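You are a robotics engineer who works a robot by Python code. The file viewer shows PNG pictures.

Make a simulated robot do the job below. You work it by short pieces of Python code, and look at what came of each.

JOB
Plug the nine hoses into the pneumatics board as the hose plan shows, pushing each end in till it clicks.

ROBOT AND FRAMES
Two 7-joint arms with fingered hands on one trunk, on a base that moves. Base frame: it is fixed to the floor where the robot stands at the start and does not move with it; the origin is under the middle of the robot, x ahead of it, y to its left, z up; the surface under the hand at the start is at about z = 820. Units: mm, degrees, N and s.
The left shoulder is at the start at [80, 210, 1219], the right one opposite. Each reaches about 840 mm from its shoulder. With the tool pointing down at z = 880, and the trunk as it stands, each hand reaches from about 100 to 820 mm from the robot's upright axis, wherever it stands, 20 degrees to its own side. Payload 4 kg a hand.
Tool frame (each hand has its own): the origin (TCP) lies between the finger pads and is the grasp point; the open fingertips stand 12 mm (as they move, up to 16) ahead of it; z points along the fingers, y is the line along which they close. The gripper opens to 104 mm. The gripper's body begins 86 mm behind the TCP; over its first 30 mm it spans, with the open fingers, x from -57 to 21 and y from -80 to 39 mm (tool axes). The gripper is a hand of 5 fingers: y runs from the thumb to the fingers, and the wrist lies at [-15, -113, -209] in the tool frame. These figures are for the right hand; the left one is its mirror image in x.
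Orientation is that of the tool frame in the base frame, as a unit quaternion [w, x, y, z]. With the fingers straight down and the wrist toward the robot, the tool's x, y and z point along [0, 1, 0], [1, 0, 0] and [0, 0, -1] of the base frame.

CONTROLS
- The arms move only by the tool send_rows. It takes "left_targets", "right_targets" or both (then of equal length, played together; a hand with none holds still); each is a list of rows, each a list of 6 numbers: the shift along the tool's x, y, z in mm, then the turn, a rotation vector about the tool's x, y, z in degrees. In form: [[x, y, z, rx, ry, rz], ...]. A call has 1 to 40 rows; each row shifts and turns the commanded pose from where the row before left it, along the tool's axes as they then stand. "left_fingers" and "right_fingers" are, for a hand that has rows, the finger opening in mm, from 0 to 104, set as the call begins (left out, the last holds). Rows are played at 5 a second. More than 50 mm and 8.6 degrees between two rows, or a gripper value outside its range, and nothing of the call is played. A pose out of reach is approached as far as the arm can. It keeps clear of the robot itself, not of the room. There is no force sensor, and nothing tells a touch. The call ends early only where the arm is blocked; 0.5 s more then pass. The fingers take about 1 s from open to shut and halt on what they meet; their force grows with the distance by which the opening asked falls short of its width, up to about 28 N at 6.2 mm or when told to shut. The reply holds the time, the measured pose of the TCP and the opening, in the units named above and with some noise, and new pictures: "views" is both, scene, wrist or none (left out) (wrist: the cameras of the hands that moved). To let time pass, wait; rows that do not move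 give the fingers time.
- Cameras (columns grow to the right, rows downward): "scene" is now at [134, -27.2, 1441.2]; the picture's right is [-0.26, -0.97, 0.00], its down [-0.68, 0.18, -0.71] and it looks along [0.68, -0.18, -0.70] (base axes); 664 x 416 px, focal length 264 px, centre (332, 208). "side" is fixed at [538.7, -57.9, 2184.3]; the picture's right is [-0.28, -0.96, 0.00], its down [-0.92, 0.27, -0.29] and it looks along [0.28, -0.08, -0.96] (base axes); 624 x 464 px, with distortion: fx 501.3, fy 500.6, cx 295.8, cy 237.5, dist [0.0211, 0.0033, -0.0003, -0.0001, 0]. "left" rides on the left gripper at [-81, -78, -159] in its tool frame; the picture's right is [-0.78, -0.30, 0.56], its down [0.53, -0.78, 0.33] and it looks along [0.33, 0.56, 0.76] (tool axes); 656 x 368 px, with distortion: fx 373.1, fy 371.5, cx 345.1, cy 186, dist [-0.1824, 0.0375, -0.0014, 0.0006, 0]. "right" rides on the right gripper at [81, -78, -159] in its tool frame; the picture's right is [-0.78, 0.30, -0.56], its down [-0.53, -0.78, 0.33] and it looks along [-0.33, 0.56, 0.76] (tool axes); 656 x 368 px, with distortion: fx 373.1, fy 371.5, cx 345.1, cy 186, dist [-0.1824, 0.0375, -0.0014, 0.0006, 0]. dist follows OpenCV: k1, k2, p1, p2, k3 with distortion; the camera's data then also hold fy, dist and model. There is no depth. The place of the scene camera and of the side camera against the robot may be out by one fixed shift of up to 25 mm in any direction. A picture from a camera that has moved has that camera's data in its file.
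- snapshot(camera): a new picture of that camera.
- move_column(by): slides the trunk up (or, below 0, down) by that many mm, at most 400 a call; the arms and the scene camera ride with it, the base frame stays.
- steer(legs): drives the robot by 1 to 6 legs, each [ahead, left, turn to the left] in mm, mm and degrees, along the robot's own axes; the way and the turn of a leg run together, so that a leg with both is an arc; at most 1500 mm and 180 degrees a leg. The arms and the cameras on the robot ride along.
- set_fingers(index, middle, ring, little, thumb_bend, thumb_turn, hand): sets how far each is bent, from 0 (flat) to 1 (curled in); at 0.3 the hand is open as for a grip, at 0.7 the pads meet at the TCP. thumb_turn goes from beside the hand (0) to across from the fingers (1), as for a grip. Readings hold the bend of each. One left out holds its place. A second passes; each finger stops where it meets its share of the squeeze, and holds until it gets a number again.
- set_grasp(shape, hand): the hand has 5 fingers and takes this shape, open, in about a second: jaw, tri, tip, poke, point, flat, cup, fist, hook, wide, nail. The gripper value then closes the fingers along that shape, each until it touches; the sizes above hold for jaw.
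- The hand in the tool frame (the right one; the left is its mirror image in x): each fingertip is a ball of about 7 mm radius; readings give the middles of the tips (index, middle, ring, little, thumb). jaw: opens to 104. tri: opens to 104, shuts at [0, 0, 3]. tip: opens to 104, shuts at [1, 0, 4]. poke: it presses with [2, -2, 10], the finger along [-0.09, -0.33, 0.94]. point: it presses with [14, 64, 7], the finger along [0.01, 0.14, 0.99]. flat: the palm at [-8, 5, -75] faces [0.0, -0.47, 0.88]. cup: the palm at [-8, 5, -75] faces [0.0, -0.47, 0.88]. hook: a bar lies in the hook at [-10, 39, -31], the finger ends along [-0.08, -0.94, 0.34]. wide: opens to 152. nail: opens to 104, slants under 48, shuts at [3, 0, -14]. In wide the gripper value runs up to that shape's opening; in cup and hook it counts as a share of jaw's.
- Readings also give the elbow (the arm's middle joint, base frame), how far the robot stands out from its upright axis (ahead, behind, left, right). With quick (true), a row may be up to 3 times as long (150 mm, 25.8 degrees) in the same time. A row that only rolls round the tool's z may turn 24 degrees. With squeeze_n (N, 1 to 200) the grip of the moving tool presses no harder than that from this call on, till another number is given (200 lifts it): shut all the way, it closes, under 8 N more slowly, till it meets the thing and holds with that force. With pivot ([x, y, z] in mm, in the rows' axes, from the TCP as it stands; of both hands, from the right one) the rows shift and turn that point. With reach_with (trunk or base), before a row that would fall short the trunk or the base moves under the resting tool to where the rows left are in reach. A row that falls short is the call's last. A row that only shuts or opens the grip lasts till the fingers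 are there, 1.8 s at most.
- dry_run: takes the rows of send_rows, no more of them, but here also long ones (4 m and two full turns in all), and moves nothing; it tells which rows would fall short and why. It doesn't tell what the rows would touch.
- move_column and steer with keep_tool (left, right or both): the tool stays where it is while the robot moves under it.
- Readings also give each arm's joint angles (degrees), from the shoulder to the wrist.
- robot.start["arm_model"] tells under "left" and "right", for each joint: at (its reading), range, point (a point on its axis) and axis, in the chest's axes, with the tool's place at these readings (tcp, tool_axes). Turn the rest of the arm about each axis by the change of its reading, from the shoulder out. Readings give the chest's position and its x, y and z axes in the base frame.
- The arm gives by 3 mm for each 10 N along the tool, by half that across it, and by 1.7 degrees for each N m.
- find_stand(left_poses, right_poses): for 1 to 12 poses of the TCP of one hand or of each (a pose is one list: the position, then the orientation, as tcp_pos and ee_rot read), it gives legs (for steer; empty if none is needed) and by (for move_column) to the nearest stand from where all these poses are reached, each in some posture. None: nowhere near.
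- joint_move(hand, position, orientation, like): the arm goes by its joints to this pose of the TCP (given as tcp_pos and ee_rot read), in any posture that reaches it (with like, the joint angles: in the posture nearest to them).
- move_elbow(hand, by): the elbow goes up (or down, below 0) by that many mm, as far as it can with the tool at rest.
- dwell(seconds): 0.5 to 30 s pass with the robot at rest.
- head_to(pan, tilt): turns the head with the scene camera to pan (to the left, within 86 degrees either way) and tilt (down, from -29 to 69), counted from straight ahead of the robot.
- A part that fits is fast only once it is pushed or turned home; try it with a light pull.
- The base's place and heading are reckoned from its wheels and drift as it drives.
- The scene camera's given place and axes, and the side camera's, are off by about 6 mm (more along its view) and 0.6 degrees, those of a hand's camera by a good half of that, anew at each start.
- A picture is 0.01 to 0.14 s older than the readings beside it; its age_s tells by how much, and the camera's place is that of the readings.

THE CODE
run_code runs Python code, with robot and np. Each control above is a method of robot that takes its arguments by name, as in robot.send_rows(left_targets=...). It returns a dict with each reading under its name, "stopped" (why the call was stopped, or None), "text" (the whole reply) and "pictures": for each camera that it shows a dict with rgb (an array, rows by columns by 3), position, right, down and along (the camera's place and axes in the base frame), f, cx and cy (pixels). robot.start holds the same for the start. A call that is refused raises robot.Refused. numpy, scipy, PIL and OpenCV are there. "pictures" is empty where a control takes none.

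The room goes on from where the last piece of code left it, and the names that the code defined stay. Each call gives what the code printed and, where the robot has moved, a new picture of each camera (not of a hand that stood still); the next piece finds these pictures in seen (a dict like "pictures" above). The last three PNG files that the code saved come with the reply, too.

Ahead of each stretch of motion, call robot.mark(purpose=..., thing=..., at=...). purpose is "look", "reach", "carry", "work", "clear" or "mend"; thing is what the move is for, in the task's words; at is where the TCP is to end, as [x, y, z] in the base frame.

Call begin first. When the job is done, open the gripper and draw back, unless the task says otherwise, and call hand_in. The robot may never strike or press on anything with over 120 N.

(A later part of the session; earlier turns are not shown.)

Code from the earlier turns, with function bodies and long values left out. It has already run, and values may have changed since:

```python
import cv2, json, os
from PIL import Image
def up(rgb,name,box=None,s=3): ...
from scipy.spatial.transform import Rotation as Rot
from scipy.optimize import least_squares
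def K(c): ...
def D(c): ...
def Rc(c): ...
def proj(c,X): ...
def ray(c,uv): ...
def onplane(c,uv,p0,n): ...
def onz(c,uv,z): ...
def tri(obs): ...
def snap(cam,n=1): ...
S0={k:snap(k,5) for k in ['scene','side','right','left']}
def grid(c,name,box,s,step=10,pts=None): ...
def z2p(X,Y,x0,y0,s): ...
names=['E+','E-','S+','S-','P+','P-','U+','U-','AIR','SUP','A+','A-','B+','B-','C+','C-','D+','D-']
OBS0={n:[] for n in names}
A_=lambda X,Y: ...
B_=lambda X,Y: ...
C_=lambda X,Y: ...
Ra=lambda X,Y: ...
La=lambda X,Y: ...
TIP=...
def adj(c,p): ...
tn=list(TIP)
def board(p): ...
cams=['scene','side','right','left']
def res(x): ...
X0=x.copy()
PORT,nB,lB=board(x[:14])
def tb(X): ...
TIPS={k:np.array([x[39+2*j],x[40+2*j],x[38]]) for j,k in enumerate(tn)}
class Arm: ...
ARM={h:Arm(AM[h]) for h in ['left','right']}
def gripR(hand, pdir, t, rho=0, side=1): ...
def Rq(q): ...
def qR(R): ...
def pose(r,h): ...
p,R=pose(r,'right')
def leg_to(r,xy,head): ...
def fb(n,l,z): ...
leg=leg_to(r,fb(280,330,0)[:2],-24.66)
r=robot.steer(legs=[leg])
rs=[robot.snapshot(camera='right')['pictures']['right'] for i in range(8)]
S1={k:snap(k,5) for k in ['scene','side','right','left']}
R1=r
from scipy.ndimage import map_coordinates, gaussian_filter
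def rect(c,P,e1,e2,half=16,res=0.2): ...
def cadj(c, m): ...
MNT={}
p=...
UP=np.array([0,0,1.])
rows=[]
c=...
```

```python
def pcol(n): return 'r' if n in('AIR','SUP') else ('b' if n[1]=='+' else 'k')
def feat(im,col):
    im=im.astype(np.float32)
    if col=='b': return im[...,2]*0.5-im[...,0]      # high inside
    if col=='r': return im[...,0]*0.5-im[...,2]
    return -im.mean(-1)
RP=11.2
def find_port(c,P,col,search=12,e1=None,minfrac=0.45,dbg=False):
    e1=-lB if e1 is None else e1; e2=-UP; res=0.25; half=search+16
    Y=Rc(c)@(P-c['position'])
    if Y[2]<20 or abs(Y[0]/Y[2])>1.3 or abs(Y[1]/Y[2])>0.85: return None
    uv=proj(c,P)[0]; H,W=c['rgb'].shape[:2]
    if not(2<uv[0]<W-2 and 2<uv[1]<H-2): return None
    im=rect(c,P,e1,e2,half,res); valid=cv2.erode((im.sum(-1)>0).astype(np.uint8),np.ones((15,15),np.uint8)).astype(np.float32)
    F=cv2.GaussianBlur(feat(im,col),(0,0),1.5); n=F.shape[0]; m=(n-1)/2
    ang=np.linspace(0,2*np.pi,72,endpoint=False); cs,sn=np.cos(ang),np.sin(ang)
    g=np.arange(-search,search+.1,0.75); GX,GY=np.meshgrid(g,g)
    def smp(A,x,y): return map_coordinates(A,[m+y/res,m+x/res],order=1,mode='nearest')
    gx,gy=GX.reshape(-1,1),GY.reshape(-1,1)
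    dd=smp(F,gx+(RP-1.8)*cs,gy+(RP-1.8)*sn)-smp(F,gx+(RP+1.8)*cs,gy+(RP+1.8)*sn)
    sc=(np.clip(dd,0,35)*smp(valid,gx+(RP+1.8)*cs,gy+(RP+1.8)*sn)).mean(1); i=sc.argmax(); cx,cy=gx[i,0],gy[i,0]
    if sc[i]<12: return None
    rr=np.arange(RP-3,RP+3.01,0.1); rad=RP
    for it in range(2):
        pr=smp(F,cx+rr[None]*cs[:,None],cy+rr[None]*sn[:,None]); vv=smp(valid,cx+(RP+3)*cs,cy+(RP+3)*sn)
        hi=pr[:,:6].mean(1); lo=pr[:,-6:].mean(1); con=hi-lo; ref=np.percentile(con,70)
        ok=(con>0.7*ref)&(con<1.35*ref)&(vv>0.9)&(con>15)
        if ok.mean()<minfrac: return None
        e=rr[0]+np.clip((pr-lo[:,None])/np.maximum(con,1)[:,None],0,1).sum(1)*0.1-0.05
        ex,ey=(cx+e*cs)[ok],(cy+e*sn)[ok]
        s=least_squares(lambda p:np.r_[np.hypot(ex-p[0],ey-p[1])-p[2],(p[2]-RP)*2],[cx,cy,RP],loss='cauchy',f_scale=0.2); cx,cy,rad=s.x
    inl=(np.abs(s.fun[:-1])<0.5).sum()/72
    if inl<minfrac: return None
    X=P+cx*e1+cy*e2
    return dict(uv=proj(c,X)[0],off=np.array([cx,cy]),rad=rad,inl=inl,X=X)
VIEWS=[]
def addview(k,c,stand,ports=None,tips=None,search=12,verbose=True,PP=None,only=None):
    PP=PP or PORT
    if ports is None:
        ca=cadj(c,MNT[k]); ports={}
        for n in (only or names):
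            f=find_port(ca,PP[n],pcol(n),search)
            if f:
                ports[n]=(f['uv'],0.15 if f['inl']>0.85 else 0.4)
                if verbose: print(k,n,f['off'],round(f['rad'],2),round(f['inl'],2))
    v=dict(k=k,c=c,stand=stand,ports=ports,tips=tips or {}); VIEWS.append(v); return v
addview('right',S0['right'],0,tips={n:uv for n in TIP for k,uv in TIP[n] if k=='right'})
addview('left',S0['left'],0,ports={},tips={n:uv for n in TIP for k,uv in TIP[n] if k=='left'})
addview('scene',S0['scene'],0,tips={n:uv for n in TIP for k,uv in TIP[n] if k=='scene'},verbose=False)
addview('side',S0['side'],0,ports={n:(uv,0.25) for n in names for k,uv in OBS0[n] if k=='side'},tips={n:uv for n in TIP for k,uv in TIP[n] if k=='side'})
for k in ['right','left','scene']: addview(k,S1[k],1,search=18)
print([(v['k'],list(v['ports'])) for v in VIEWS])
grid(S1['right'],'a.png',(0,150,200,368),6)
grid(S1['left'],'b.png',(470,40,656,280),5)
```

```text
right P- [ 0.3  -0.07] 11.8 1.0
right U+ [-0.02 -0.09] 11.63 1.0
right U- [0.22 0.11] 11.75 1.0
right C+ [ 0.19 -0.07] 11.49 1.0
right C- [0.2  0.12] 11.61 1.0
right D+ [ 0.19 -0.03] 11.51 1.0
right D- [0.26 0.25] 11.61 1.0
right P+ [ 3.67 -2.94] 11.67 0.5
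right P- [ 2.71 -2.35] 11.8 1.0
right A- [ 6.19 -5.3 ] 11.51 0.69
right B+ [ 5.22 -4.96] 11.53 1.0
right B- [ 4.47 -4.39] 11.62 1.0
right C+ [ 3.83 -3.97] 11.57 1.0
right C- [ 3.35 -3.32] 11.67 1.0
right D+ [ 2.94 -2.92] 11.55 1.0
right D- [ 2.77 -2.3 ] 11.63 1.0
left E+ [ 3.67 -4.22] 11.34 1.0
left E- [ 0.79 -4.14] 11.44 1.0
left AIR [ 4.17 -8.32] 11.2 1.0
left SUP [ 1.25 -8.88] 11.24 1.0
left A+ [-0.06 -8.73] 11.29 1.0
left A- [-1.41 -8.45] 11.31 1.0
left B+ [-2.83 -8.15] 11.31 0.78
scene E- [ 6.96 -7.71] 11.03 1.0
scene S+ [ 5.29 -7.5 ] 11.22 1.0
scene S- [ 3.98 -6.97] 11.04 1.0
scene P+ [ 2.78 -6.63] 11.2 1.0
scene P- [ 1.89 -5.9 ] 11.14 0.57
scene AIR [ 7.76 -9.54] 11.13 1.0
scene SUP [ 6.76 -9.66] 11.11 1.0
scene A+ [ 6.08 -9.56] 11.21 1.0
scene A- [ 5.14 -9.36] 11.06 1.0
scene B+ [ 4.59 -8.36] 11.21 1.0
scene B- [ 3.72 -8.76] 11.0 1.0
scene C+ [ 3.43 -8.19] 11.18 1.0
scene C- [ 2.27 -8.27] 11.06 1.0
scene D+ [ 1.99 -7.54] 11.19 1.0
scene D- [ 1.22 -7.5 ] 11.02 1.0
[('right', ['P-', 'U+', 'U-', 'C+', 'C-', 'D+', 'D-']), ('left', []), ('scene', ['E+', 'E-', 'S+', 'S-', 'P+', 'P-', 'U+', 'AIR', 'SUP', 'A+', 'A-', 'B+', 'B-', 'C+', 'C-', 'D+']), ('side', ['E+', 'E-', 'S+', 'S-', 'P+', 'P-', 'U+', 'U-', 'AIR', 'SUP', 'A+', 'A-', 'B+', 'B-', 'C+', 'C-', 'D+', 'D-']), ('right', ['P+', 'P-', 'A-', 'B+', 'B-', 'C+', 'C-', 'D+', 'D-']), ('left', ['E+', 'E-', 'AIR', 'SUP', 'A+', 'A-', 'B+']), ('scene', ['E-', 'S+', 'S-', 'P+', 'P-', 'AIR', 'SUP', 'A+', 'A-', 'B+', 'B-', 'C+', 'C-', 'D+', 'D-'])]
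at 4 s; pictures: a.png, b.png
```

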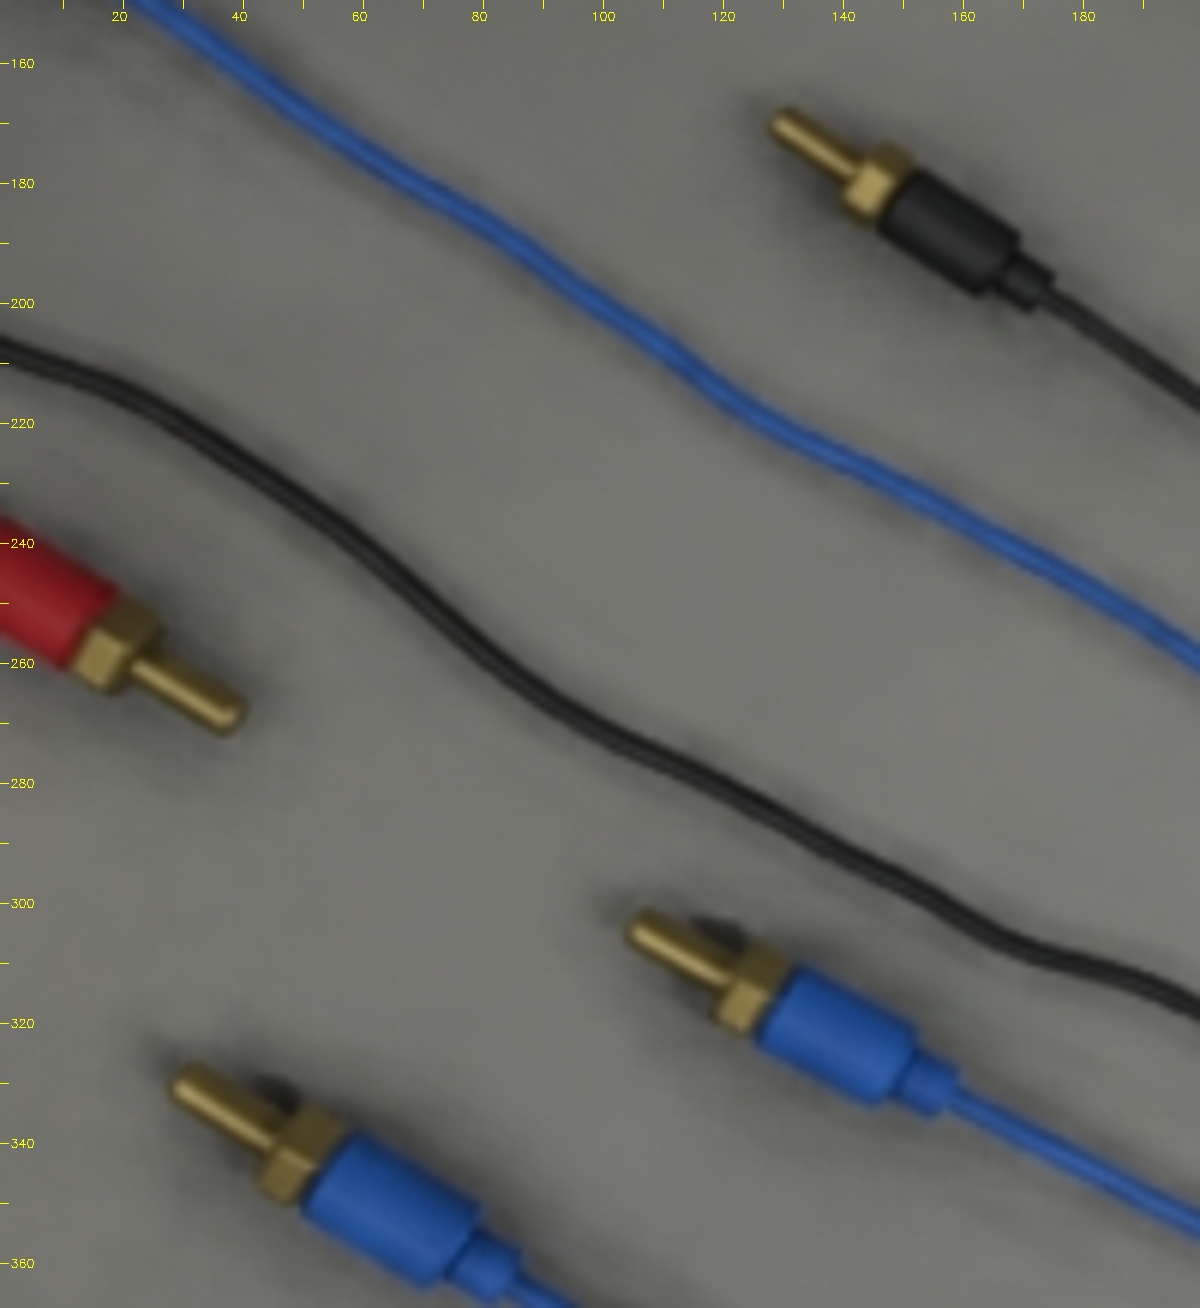

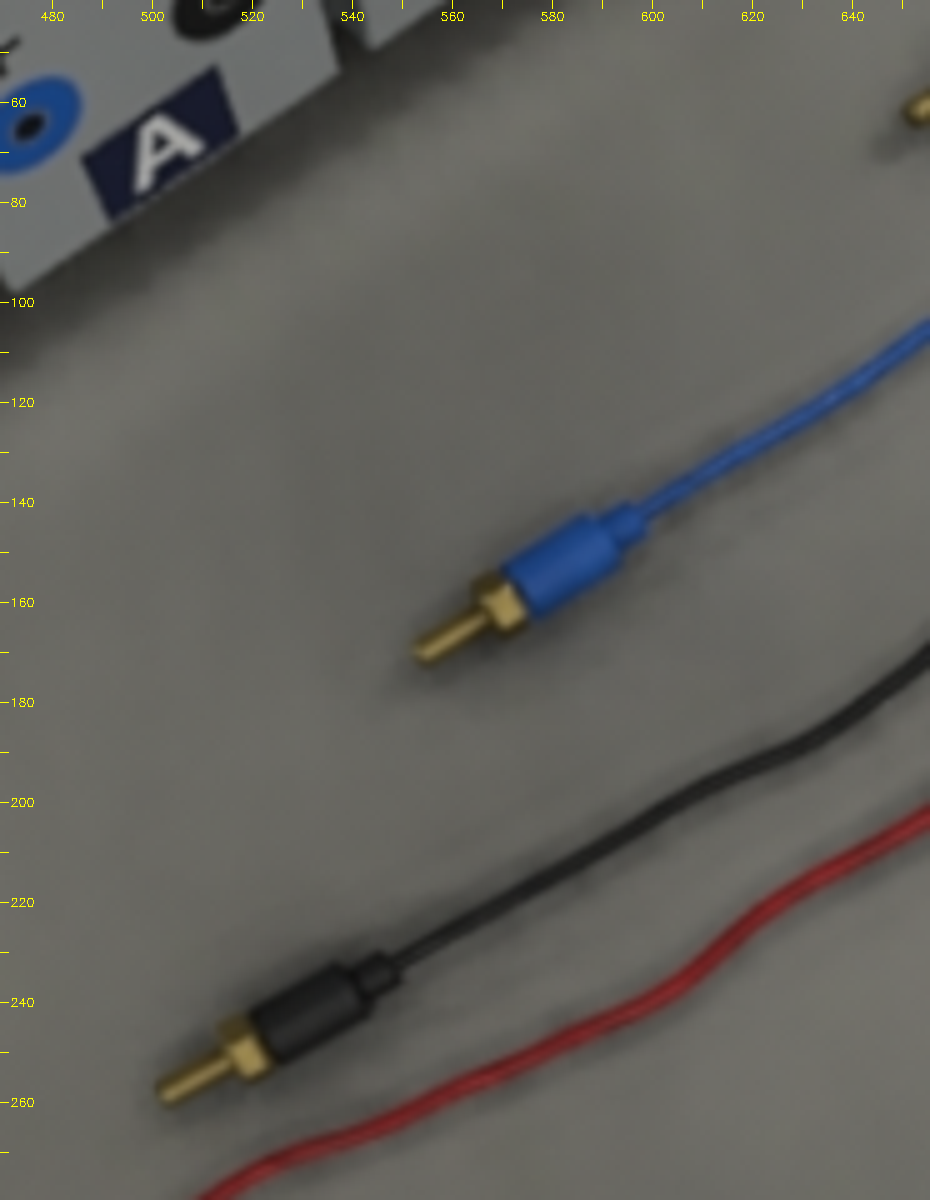

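```python
RP=11.4
Ta=lambda X,Y:z2p(X,Y,0,150,6); Tb=lambda X,Y:z2p(X,Y,470,40,5)
VIEWS[4]['tips']={'1L':Ta(779,120),'4R':Ta(238,717),'5L':Ta(634,926),'6L':Ta(178,1082)}
VIEWS[5]['tips']={'2L':Tb(418,654),'3L':Tb(160,1094)}
def bports(g):
    zc,zv,dv,da,za,pc,wc,uA,pv,uS,uAir,pv2=g
    P={}
    for i,k in enumerate('ESPU'):
        P[k+'+']=np.array([952,549-pc*i,zc]); P[k+'-']=np.array([952,549-pc*i-wc,zc])
    for i,k in enumerate('ABCD'):
        P[k+'+']=np.array([952+dv,549+uA-pv*i,zv]); P[k+'-']=np.array([952+dv,549+uA-pv*i-pv2,zv])
    P['SUP']=np.array([952+dv,549+uS,zv]); P['AIR']=np.array([952+da,549+uAir,za])
    return P
def Rz(a): return Rot.from_euler('z',a,degrees=True).as_matrix()
PIV=np.array([952,300,0.])
def b2w(X,s): return (np.array(X,float)-PIV)@Rz(s[2]).T+[s[0],s[1],0]
def w2b(X,s): return (np.array(X,float)-[s[0],s[1],0])@Rz(s[2])+PIV
st0=np.r_[fb(952,300,0)[:2],-24.66]
EST=dict(g=np.array([1034,903,0,0,903,176.3,94,-159.3,92.3,-107.5,4.1,46.1]),st={0:st0.copy(),1:st0.copy()},zt=826.8,tips={k:tb(TIPS[k])[:2] for k in tn},vn={})
from scipy.sparse import lil_matrix
def BA(verbose=True):
    global PB
    sts=sorted({v['stand'] for v in VIEWS}); tk=sorted({t for v in VIEWS for t in v['tips']})
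    x0=np.r_[EST['g'],EST['zt'],np.concatenate([MNT[k] for k in cams]),np.concatenate([EST['st'][s] for s in sts]),np.concatenate([EST['tips'][t] for t in tk]),np.concatenate([EST['vn'].get(i,np.zeros(6)) for i in range(len(VIEWS))])]
    iM=13;iS=iM+24;iT=iS+3*len(sts);iV=iT+2*len(tk)
    def resv(x,i,P):
        v=VIEWS[i];ci=cams.index(v['k']);si=sts.index(v['stand']);n=x[iV+6*i:iV+6*i+6]
        c=cadj(v['c'],x[iM+6*ci:iM+6*ci+6]+n);s=x[iS+3*si:iS+3*si+3]
        X=[P[k] for k in v['ports']]+[[x[iT+2*tk.index(t)],x[iT+1+2*tk.index(t)],x[12]] for t in v['tips']]
        uv=[a for a,b in v['ports'].values()]+list(v['tips'].values()); sd=[b for a,b in v['ports'].values()]+[v.get('tsd',0.6)]*len(v['tips'])
        r=((proj(c,b2w(X,s))-np.array(uv))/np.array(sd)[:,None]).ravel() if len(X) else np.zeros(0)
        return np.r_[r,n[:3]/0.4,n[3:]/0.08]
    def pri(x):
        r=[]
        for i,k in enumerate(cams):
            p=x[iM+6*i:iM+6*i+6]; r+=list(p[:3]/(13 if i<2 else 2.5))+list(p[3:]/(0.7 if i<2 else 0.3))
        r.append((x[12]-827)/5)
        return np.array(r)
    def res(x):
        P=bports(x[:12]); return np.concatenate([resv(x,i,P) for i in range(len(VIEWS))]+[pri(x)])
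    P=bports(x0[:12]); L=[len(resv(x0,i,P)) for i in range(len(VIEWS))]; S=lil_matrix((sum(L)+25,len(x0)),dtype=int); a=0
    for i,v in enumerate(VIEWS):
        ci=cams.index(v['k']);si=sts.index(v['stand'])
        cols=list(range(13))+list(range(iM+6*ci,iM+6*ci+6))+list(range(iS+3*si,iS+3*si+3))+list(range(iV+6*i,iV+6*i+6))
        for t in v['tips']: cols+=[iT+2*tk.index(t),iT+1+2*tk.index(t)]
        for cc in cols: S[a:a+L[i],cc]=1
        a+=L[i]
    for j in range(24): S[a+j,iM+j]=1
    S[a+24,12]=1
    from scipy.optimize._numdiff import approx_derivative,group_columns
    S=S.tocsr(); grp=group_columns(S)
    jac=lambda x:approx_derivative(res,x,method='2-point',abs_step=1e-4,sparsity=(S,grp)).toarray()
    s=least_squares(res,x0,jac=jac,loss='soft_l1',f_scale=2.0,x_scale='jac',max_nfev=30); x=s.x
    sd=np.sqrt(np.diag(np.linalg.pinv(s.jac.T@s.jac)))
    EST['g']=x[:12];EST['zt']=x[12]
    for i,k in enumerate(cams): MNT[k]=x[iM+6*i:iM+6*i+6]
    for i,k in enumerate(sts): EST['st'][k]=x[iS+3*i:iS+3*i+3]
    for i,k in enumerate(tk): EST['tips'][k]=x[iT+2*i:iT+2*i+2]
    for i in range(len(VIEWS)): EST['vn'][i]=x[iV+6*i:iV+6*i+6]
    PB=bports(x[:12])
    if verbose:
        a=0;o=[]
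        for l in L: o.append(round(float(np.sqrt(np.mean(s.fun[a:a+l]**2))),2));a+=l
        print('rms',o);print('g',x[:13]);print('sd',sd[:13])
        for i,k in enumerate(cams): print(k,MNT[k],sd[iM+6*i:iM+6*i+6])
        print(EST['st'],sd[iS:iT])
BA()
print({k:v.round(1) for k,v in EST['tips'].items()})
print(np.array(list(EST['vn'].values())))
```

```text
rms [0.56, 0.39, 0.41, 0.41, 0.36, 0.37, 0.35]
g [1033.89  903.19   -0.02    0.46  902.55  176.78   94.41 -160.44   92.44 -108.29    4.63   46.22  825.92]
sd [2.49 3.11 0.44 0.96 3.28 1.42 0.78 1.31 0.75 0.9  0.54 0.38 3.55]
scene [-16.44  -0.64   0.28   0.13   0.79   1.01] [2.79 2.5  3.91 0.14 0.18 0.16]
side [-15.29  -8.63  -5.94  -0.12   0.17  -0.09] [3.7  5.45 7.93 0.2  0.17 0.23]
right [-3.34 -0.04  2.95  0.21  0.14  0.09] [2.47 1.94 2.28 0.15 0.12 0.17]
left [ 0.12 -1.5  -6.66 -0.34 -0.04  0.06] [1.99 2.09 2.49 0.18 0.14 0.17]
{0: array([ 991.84, -123.57,  -24.7 ]), 1: array([ 994.63, -127.85,  -25.06])} [5.78 2.95 0.23 3.37 2.33 0.22]
{'1L': array([884.2, 230.3]), '1R': array([ 870.2, -342. ]), '2L': array([844.1, 381.5]), '2R': array([ 843.7, -190.7]), '3L': array([791.7, 470.7]), '3R': array([ 792.1, -100.9]), '4L': array([767.7, 643.2]), '4R': array([763.9, 243.2]), '5L': array([766.1, 181.3]), '5R': array([ 755.9, -392.7]), '6L': array([718.5, 223.5]), '6R': array([ 677.2, -348. ]), '7L': array([656.7, 808. ]), '7R': array([672.7, 236. ]), '8L': array([631.1, 639.6]), '8R': array([640.8,  68.2]), '9L': array([614.7, 449.6]), '9R': array([ 613.4, -122.7])}
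[[-0.07  0.38 -0.08 -0.05 -0.02 -0.02]
 [-0.19 -0.04  0.04  0.   -0.07 -0.05]
 [-0.02 -0.13  0.18  0.07  0.02  0.  ]
 [-0.01 -0.01 -0.01 -0.    0.   -0.  ]
 [ 0.   -0.38  0.15  0.07  0.03  0.03]
 [ 0.19  0.01 -0.14 -0.02  0.06  0.05]
 [ 0.    0.13 -0.18 -0.06 -0.01  0.01]]
at 4 s; pictures: none, as the robot has not moved
```

```python
STAND=1; LAST=r
def ST(): return EST['st'][STAND]
def Wp(X): return b2w(X,ST())
def WR(R): return Rz(ST()[2])@R
def poseB(h,r=None):
    p,R=pose(r or LAST,h); return w2b(p,ST()),Rz(ST()[2]).T@R
def chest(r=None):
    r=r or LAST; A=np.array(r['chest axes']).T; u,_,vt=np.linalg.svd(A); return np.array(r['chest position']),u@vt
def ikB(h,p,R,q=None,dl=0,dn=0,dz=0):
    cp,cR=chest(); q=LAST[h+'_joint angles'] if q is None else q
    q,e,er=ARM[h].ik(cR.T@(Wp(np.array(p)-[dn,dl,dz])-cp),cR.T@WR(R),q)
    m=np.min(np.minimum(q-ARM[h].rng[:,0],ARM[h].rng[:,1]-q))
    return q,(e<1 and er<1),m
print(w2b(chest()[0],ST()),poseB('right'),poseB('left'))
N_=np.array([1.,0,0]);L_=np.array([0,1.,0])
for h,side in [('right',1),('right',-1),('left',-1)]:
  print(h,'plug points',side)
  for nn in [620,700,780,860]:
    out=[]
    for l in range(-400,801,100):
        q0=ARM[h].q0.copy()
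        if h=='right' and side==-1:
            q0,_,_=ikB(h,[nn,l,900],gripR(h,N_,40))
        q,ok,m=ikB(h,[nn,l,830],gripR(h,L_*side,40),q0); out.append('%d:%s'%(l,'%d'%m if ok else 'X'))
    print(' n',nn,*out)
for h in ['right','left']:
  for rho in [0,20,35]:
    for zz in [903,1034]:
        out=[]
        for l in range(-100,601,50):
            q,ok,m=ikB(h,[932,l,zz],gripR(h,N_,40,rho)); out.append('%d:%s'%(l,'%d'%m if ok else 'X'))
        print(h,rho,zz,*out)
```

```text
[ 277.52  321.34 1217.8 ] (array([ 824.06,   89.1 , 1036.2 ]), array([[-0.01,  1.  , -0.  ],
       [ 1.  ,  0.01,  0.  ],
       [ 0.  , -0.  , -1.  ]])) (array([ 779.97,  518.12, 1045.7 ]), array([[-0.01,  1.  , -0.  ],
       [ 1.  ,  0.01, -0.  ],
       [-0.  , -0.  , -1.  ]]))
right plug points 1
 n 620 -400:X -300:X -200:11 -100:9 0:11 100:29 200:31 300:31 400:37 500:50 600:61 700:47 800:X
 n 700 -400:X -300:X -200:19 -100:19 0:21 100:31 200:42 300:42 400:48 500:60 600:65 700:36 800:X
 n 780 -400:X -300:X -200:X -100:27 0:30 100:37 200:48 300:56 400:62 500:70 600:50 700:12 800:X
 n 860 -400:X -300:X -200:X -100:20 0:38 100:44 200:52 300:62 400:64 500:51 600:26 700:X 800:X
right plug points -1
 n 620 -400:17 -300:24 -200:22 -100:16 0:X 100:X 200:X 300:X 400:X 500:X 600:X 700:X 800:X
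 n 700 -400:X -300:8 -200:11 -100:6 0:X 100:X 200:X 300:X 400:X 500:X 600:X 700:X 800:X
 n 780 -400:X -300:X -200:X -100:X 0:X 100:X 200:X 300:X 400:X 500:X 600:X 700:X 800:X
 n 860 -400:X -300:X -200:X -100:X 0:X 100:X 200:X 300:X 400:X 500:X 600:X 700:X 800:X
left plug points -1
 n 620 -400:X -300:X -200:X -100:31 0:51 100:58 200:43 300:33 400:30 500:35 600:17 700:8 800:11
 n 700 -400:X -300:X -200:X -100:13 0:54 100:65 200:53 300:44 400:41 500:38 600:23 700:18 800:18
 n 780 -400:X -300:X -200:X -100:X 0:37 100:62 200:67 300:58 400:53 500:41 600:31 700:27 800:26
 n 860 -400:X -300:X -200:X -100:X 0:X 100:41 200:59 300:64 400:55 500:45 600:38 700:34 800:X
right 0 903 -100:56 -50:52 0:48 50:44 100:41 150:39 200:37 250:35 300:33 350:21 400:X 450:X 500:X 550:X 600:X
right 0 1034 -100:40 -50:38 0:36 50:34 100:33 150:32 200:31 250:29 300:27 350:23 400:13 450:X 500:X 550:X 600:X
right 20 903 -100:47 -50:45 0:43 50:41 100:40 150:39 200:38 250:38 300:38 350:35 400:25 450:3 500:X 550:X 600:X
right 20 1034 -100:31 -50:30 0:29 50:29 100:30 150:30 200:30 250:30 300:30 350:29 400:28 450:18 500:X 550:X 600:X
right 35 903 -100:40 -50:39 0:38 50:37 100:37 150:37 200:38 250:39 300:41 350:41 400:33 450:23 500:3 550:X 600:X
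right 35 1034 -100:24 -50:23 0:23 50:24 100:25 150:26 200:28 250:29 300:31 350:32 400:32 450:32 500:18 550:X 600:X
left 0 903 -100:X -50:X 0:X 50:X 100:X 150:X 200:X 250:X 300:22 350:34 400:37 450:39 500:41 550:44 600:47
left 0 1034 -100:X -50:X 0:X 50:X 100:X 150:X 200:X 250:14 300:25 350:28 400:31 450:33 500:35 550:36 600:38
left 20 903 -100:X -50:X 0:X 50:X 100:X 150:X 200:4 250:27 300:37 350:40 400:41 450:41 500:41 550:42 600:43
left 20 1034 -100:X -50:X 0:X 50:X 100:X 150:X 200:20 250:29 300:31 350:32 400:33 450:33 500:33 550:33 600:33
left 35 903 -100:X -50:X 0:X 50:X 100:X 150:6 200:24 250:35 300:43 350:43 400:41 450:40 500:39 550:39 600:39
left 35 1034 -100:X -50:X 0:X 50:X 100:X 150:19 200:34 250:34 300:34 350:33 400:32 450:31 500:30 550:29 600:28
at 4 s; pictures: none, as the robot has not moved
```

```python
from scipy.spatial.transform import Slerp
def camB(k,c,s=None):
    c=cadj(c,MNT[k]); s=ST() if s is None else s; c['position']=w2b(c['position'],s); R=Rz(s[2]).T
    for a in ['right','down','along']: c[a]=R@c[a]
    return c
def plan(p0,R0,wps,v=38,w=7.0,rnd=0.35,ramp=2.0):
    P=[np.array(p0,float)]+[np.array(p,float) for p,R in wps]; RR=Rot.from_matrix([R0]+[R for p,R in wps])
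    seg=[max(np.linalg.norm(P[i+1]-P[i])/v,np.degrees((RR[i+1]*RR[i].inv()).magnitude())/w,1e-3) for i in range(len(P)-1)]
    T=np.r_[0,np.cumsum(seg)]; sl=Slerp(T,RR); P=np.array(P); tot=T[-1]
    n=int(np.ceil(tot+min(ramp,tot))); n=max(n,1)
    sp=np.minimum(1,np.minimum(np.arange(n)+1,n-np.arange(n))/(ramp+1)); ts=np.cumsum(sp)/sp.sum()*tot
    out=[]
    for t in ts:
        t=min(t,tot); hw=min(rnd*3,t,tot-t); tt=np.clip(t+np.linspace(-hw,hw,7),0,tot)
        out.append((np.array([np.interp(tt,T,P[:,j]).mean() for j in range(3)]),sl(tt).mean().as_matrix()))
    return out
def torows(p,R,path):
    rows=[]
    for p2,R2 in path:
        rows.append([float(a) for a in np.r_[R.T@(p2-p),np.degrees(Rot.from_matrix(R.T@R2).as_rotvec())]]); p,R=p2,R2
    return rows
CMD={}
def show(r,hs=('right',)):
    for h in hs:
        p,R=poseB(h,r); print(h,'t',r['t'],'B',p,'w',r[h+'_gripper_width'],'idx',r[h+'_fingertips'][0],'th',r[h+'_fingertips'][4],'q',r[h+'_joint angles'],'stopped',r['stopped'])
        if h in CMD: print('   err',p-CMD[h][0],np.degrees(Rot.from_matrix(R@CMD[h][1].T).as_rotvec()))
def go(moves,fingers=None,dry=False,fromcmd=False,views='none',quiet=False,squeeze=None,**kw):
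    global LAST
    rows={}
    for h,wps in moves.items():
        p,R=CMD[h] if (fromcmd and h in CMD) else poseB(h)
        rows[h]=torows(p,R,plan(p,R,wps,**kw))
    n=max(len(v) for v in rows.values())
    for h in rows: rows[h]+=[[0.]*6]*(n-len(rows[h]))
    a={h+'_targets':v for h,v in rows.items()}
    if dry: return robot.dry_run(**a)['text']
    for h,f in (fingers or {}).items(): a[h+'_fingers']=f
    if squeeze: a['squeeze_n']=squeeze
    assert n<=40,n
    LAST=robot.send_rows(views=views,**a)
    for h,wps in moves.items(): CMD[h]=(np.array(wps[-1][0],float),wps[-1][1])
    if not quiet or LAST['stopped']: show(LAST,list(moves))
    if LAST['stopped']: print(LAST['text']); raise RuntimeError('stopped')
    return LAST
def mark(purpose,thing,p): robot.mark(purpose=purpose,thing=thing,at=[round(float(a),1) for a in Wp(p)])
cb=camB('right',S1['right'])
t1=onz(cb,Ta(779,120),EST['zt']); r1=onz(cb,Ta(1046,297),EST['zt']); d1=(t1-r1)/np.linalg.norm(t1-r1); print(t1,r1,d1,np.linalg.norm(t1-r1))
TILT=40
Rg=gripR('right',d1,TILT); G=t1-35*d1
pre=G-Rg@[0,0,5]+[0,0,42]
wps=[(pre+[-15,-20,60],Rg),(pre,Rg)]
print(go({'right':wps},dry=True))
mark('reach','left end of the far black hose',pre)
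r=go({'right':wps},fingers={'right':28}); print(r['text'])
c2=snap('right',5); grid(c2,'a.png',(180,130,450,330),5)
```

```text
[883.4  229.89 825.92] [882.09 178.36 825.92] [0.03 1.   0.  ] 51.54104019019304
every row is in reach
right fingertips at the last pose, as now bent (base frame): [[937.0, -221.0, 873.0], [864.0, -227.0, 904.0], [854.0, -242.0, 900.0], [848.0, -252.0, 897.0], [832.0, -168.0, 872.0]]
right t 7.0 B [881.52 192.14 874.3 ] w 28.5 idx [-0.4, 20.6, 3.7] th [-0.1, -21.6, 3.2] q [4.9, 28.0, 6.2, 74.2, 37.5, -68.1, 0.7] stopped None
   err [-0.91  0.46  2.55] [-0.25 -0.03  0.16]
t: 7.0
left_tcp_pos: [929.7, 142.1, 1044.5]
left_ee_rot: [-0.001, 0.842, 0.539, -0.001]
left_gripper_width: 103.5
left_shape: jaw
left_bend: [0.3, 0.3, 0.3, 0.3, 0.3, 0.97]
left_fingertips: [[-5.8, 58.5, 2.7], [10.2, 59.3, 3.5], [28.3, 59.6, -0.5], [43.0, 57.1, -19.0], [0.1, -58.7, 1.8]]
left_joint angles: [0.4, 41.8, -1.0, 110.0, 0.4, -114.7, 0.8]
left_elbow: [721.0, 260.1, 979.8]
right_tcp_pos: [885.1, -195.7, 874.3]
right_ee_rot: [-0.179, 0.799, 0.496, 0.289]
right_gripper_width: 28.5
right_shape: tip
right_bend: [0.59, 0.93, 0.95, 0.96, 0.59, 1.0]
right_fingertips: [[-0.4, 20.6, 3.7], [-8.9, -4.4, -46.4], [-24.8, -6.6, -55.5], [-36.3, -7.4, -61.6], [-0.1, -21.6, 3.2]]
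right_joint angles: [4.9, 28.0, 6.2, 74.2, 37.5, -68.1, 0.7]
right_elbow: [484.6, -106.5, 945.4]
right joints allow a turn about the tool's z of: [130.0, -80.0]
trunk travel left (down, up): [-594.0, 246.0]
robot x, y, heading: [389.6, 174.7, -24.8]
stands out: [654.0, 270.0, 275.0, 333.0]
chest position: [393.1, 177.1, 1217.9]
chest axes: [[0.9088, -0.4172, -0.0027], [0.4172, 0.9088, 0.0001], [0.0025, -0.0012, 1.0]]
head pan, tilt: [-15.1, 44.7]
at 7 s; pictures: scene, right, side, a.png
```

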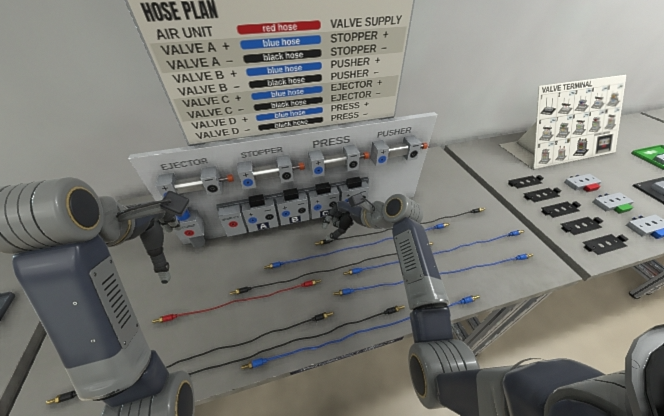

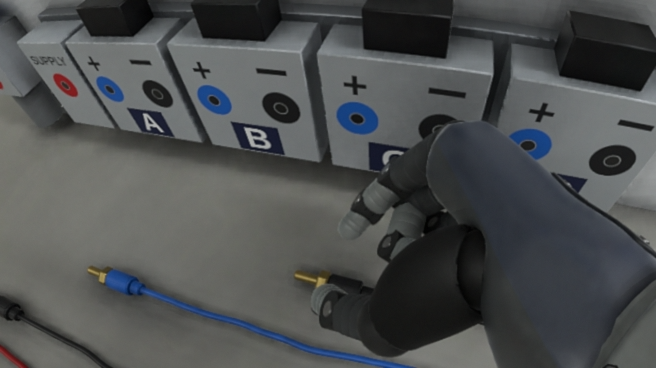

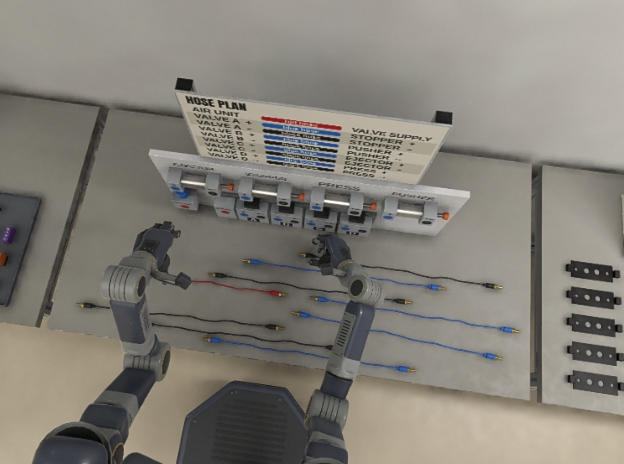

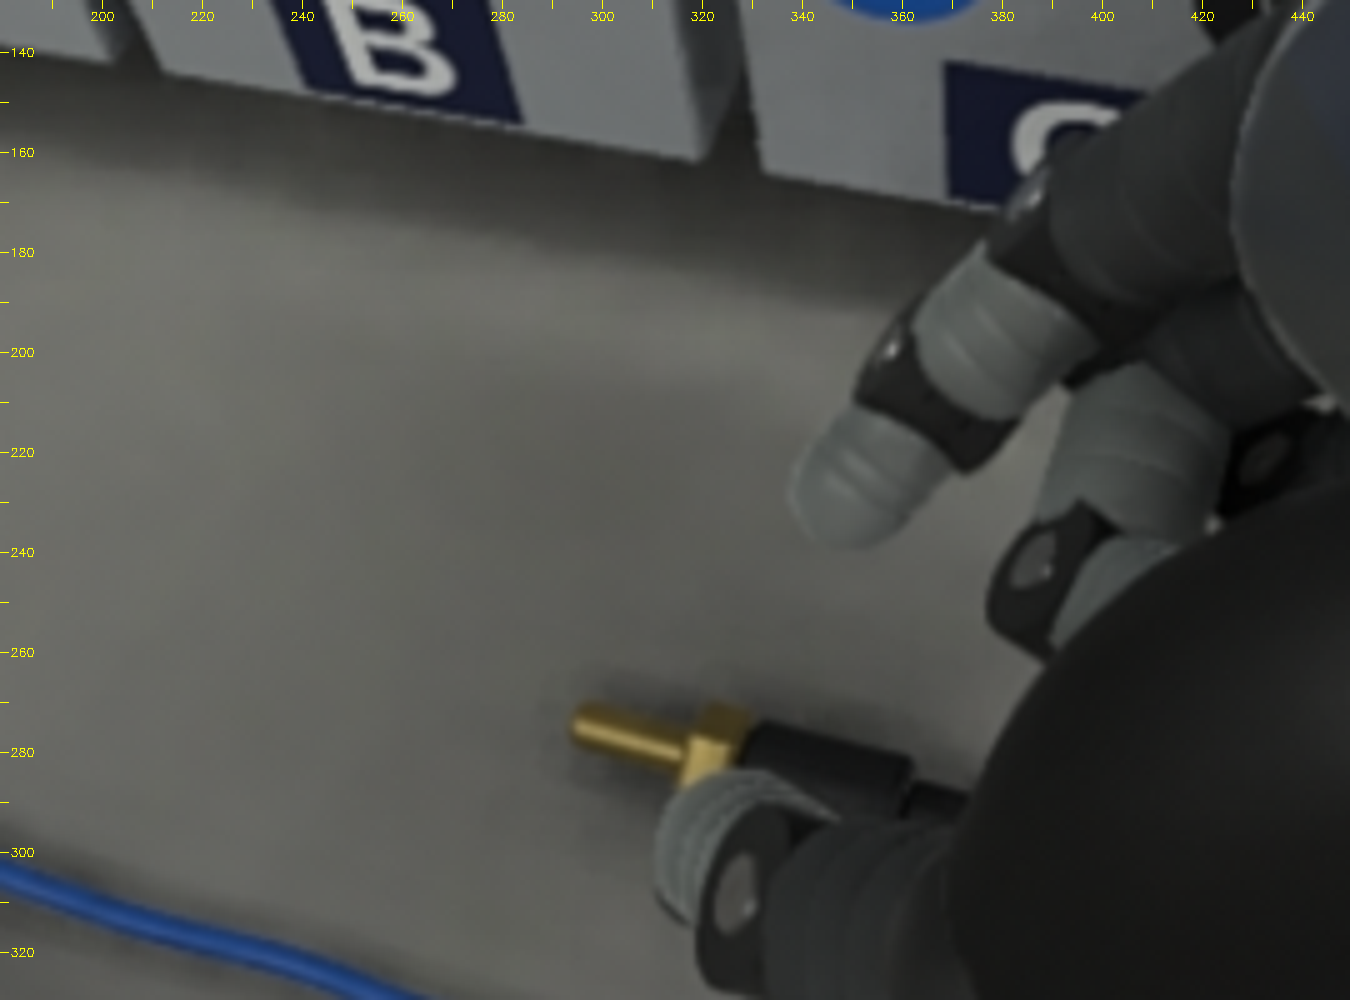

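```python
Z=lambda X,Y:z2p(X,Y,180,130,5)
v=addview('right',c2,1,PP={k:Wp(p) for k,p in PB.items()},search=10)
grid(c2,'b.png',(70,250,160,310),10)
for h in ['right','left']:
  for c,rr in [(S0[h],robot.start),(S1[h],R1)]+([(c2,r)] if h=='right' else []):
    p,R=pose(rr,h); print(h,R.T@(c['position']-p),(Rc(c)@R).round(4).tolist())
print(r['pictures'].keys(), seen['right']['position'], c2['position'])
p,R=pose(r,'right'); ca=cadj(c2,MNT['right'])
tips=[p+R@np.array(t) for t in r['right_fingertips']]
grid(c2,'a.png',(280,190,400,330),9,pts=np.vstack([proj(ca,tips),proj(camB('right',c2),[t1])]))
```

```text
right SUP [-1.18 -2.06] 11.62 1.0
right A+ [-0.96 -2.01] 11.71 1.0
right A- [-0.83 -1.97] 11.85 1.0
right B+ [-0.71 -1.98] 11.83 1.0
right B- [-0.58 -1.92] 11.93 1.0
right C+ [-0.48 -1.92] 11.93 1.0
right D+ [-0.16 -1.86] 11.99 0.6
right D- [-0.03 -1.85] 12.0 1.0
right [  82.63  -77.73 -160.17] [[-0.7758, 0.2965, -0.557], [-0.5355, -0.7763, 0.3326], [-0.3338, 0.5563, 0.761]]
right [  80.92  -79.41 -160.71] [[-0.7762, 0.2951, -0.5572], [-0.5345, -0.7767, 0.3332], [-0.3344, 0.5565, 0.7606]]
right [  82.33  -77.27 -159.47] [[-0.7776, 0.2946, -0.5555], [-0.5329, -0.7777, 0.3335], [-0.3338, 0.5554, 0.7617]]
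left [ -82.28  -79.42 -158.2 ] [[-0.7762, -0.2959, 0.5567], [0.5352, -0.776, 0.3337], [0.3333, 0.557, 0.7607]]
left [ -82.76  -79.2  -157.81] [[-0.7747, -0.2948, 0.5593], [0.5355, -0.7764, 0.3325], [0.3362, 0.5571, 0.7593]]
dict_keys([]) [ 798.6 -196.  1049.5] [ 798.6 -196.  1049.5]
at 7 s; pictures: b.png, a.png
```

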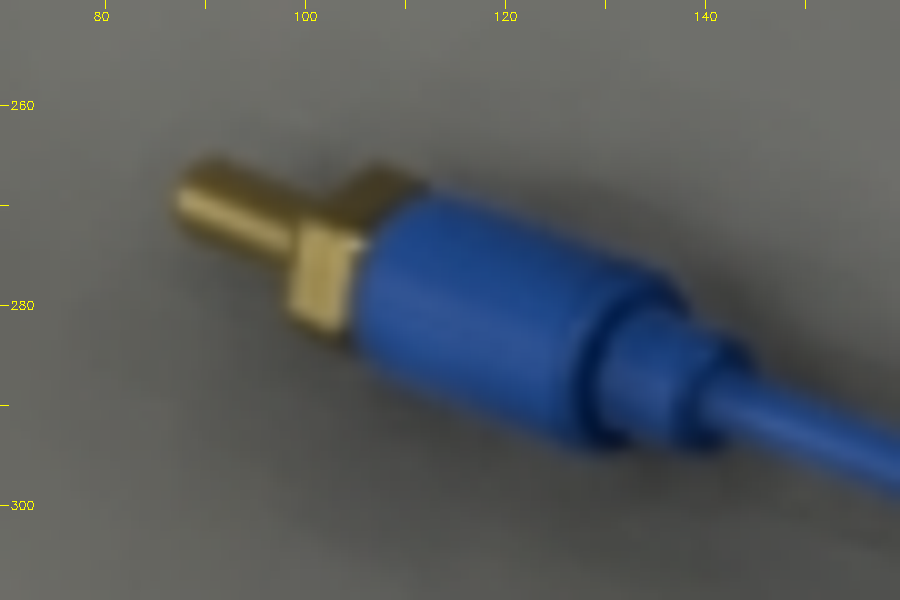

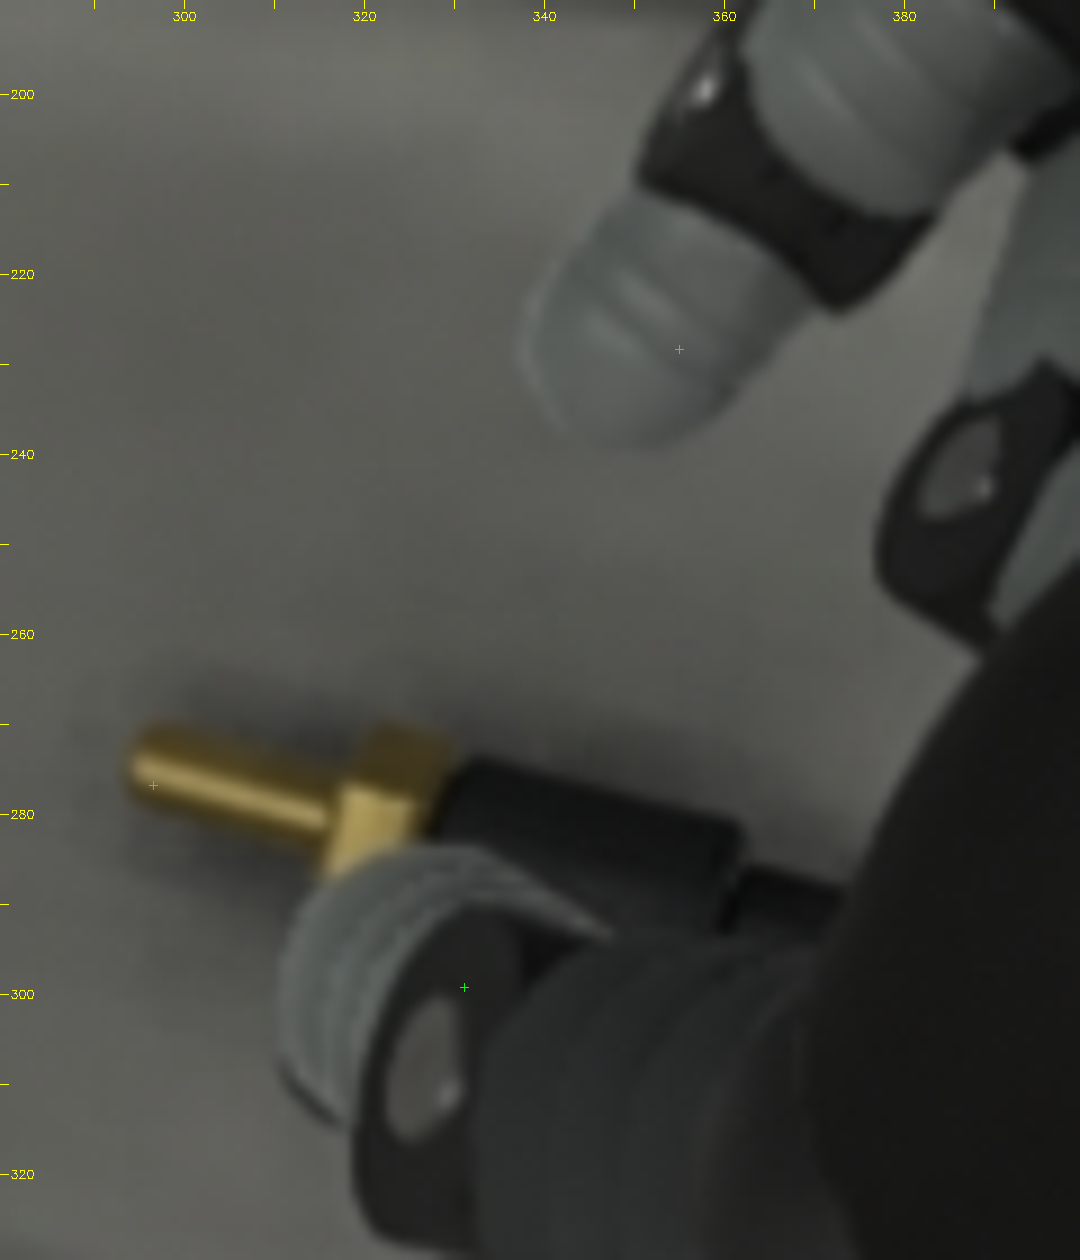

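```python
RP=11.7
v['tips']={'1L':z2p(143,762,280,190,9),'2L':z2p(190,195,70,250,10)}; v['tsd']=0.7
BA()
print(np.array(list(EST['vn'].values())))
cl=snap('left',1); print(cl['position'],S1['left']['position'],cl['along'],S1['left']['along'])
print(EST['tips']['1L'],EST['tips']['2L'])
ca=cadj(c2,MNT['right'])
grid(c2,'a.png',(280,190,400,330),9,pts=np.vstack([proj(ca,tips)]))
for rr,c in [(robot.start,S0),(R1,S1),(r,{'right':c2,'left':cl})]:
  for h in ['right','left']:
    cp,cR=chest(rr); p,R=ARM[h].fk(rr[h+'_joint angles']); print(h,cp+cR@p-pose(rr,h)[0])
```

```text
rms [0.57, 0.4, 0.41, 0.41, 0.34, 0.38, 0.35, 0.14]
g [1035.76  905.77   -0.06    0.46  905.11  175.89   93.92 -159.71   91.95 -107.79    4.52   45.99  828.88]
sd [1.12 1.63 0.41 0.94 1.92 1.08 0.59 1.02 0.57 0.72 0.52 0.29 2.08]
scene [-14.9   -1.66   1.72   0.14   0.82   1.02] [2.36 2.24 3.31 0.14 0.16 0.14]
side [-13.4   -7.61  -2.14  -0.13   0.19  -0.08] [3.32 5.15 6.25 0.19 0.16 0.2 ]
right [-1.67  0.73  2.61  0.2   0.16  0.09] [1.7  1.73 1.61 0.13 0.09 0.14]
left [ 1.61 -2.99 -8.38 -0.29 -0.01  0.08] [1.37 1.87 1.77 0.16 0.13 0.15]
{0: array([ 988.35, -126.62,  -24.71]), 1: array([ 991.84, -130.43,  -25.08])} [4.53 1.68 0.19 2.55 1.32 0.17]
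[[-0.07  0.38 -0.11 -0.04 -0.02 -0.02]
 [-0.19 -0.05  0.04  0.   -0.07 -0.05]
 [-0.02 -0.14  0.2   0.07  0.02  0.  ]
 [-0.01 -0.01 -0.   -0.    0.   -0.  ]
 [ 0.   -0.37  0.02  0.07  0.02  0.03]
 [ 0.24 -0.02 -0.15 -0.02  0.07  0.06]
 [ 0.    0.13 -0.19 -0.06 -0.01  0.01]
 [ 0.03  0.01  0.15 -0.01  0.01 -0.01]]
[ 823.1  100.8 1203.9] [ 825.4  100.5 1204. ] [ 0.64  0.07 -0.76] [ 0.64  0.07 -0.76]
[884.67 231.75] [844.5  382.37]
right [-3.46  0.49  1.45]
left [-3.19  0.91  1.71]
right [-2.83  1.76  1.82]
left [-4.01  1.34 -0.73]
right [-0.78  1.71  0.72]
left [-2.11  1.77  1.32]
at 7 s; pictures: a.png
```

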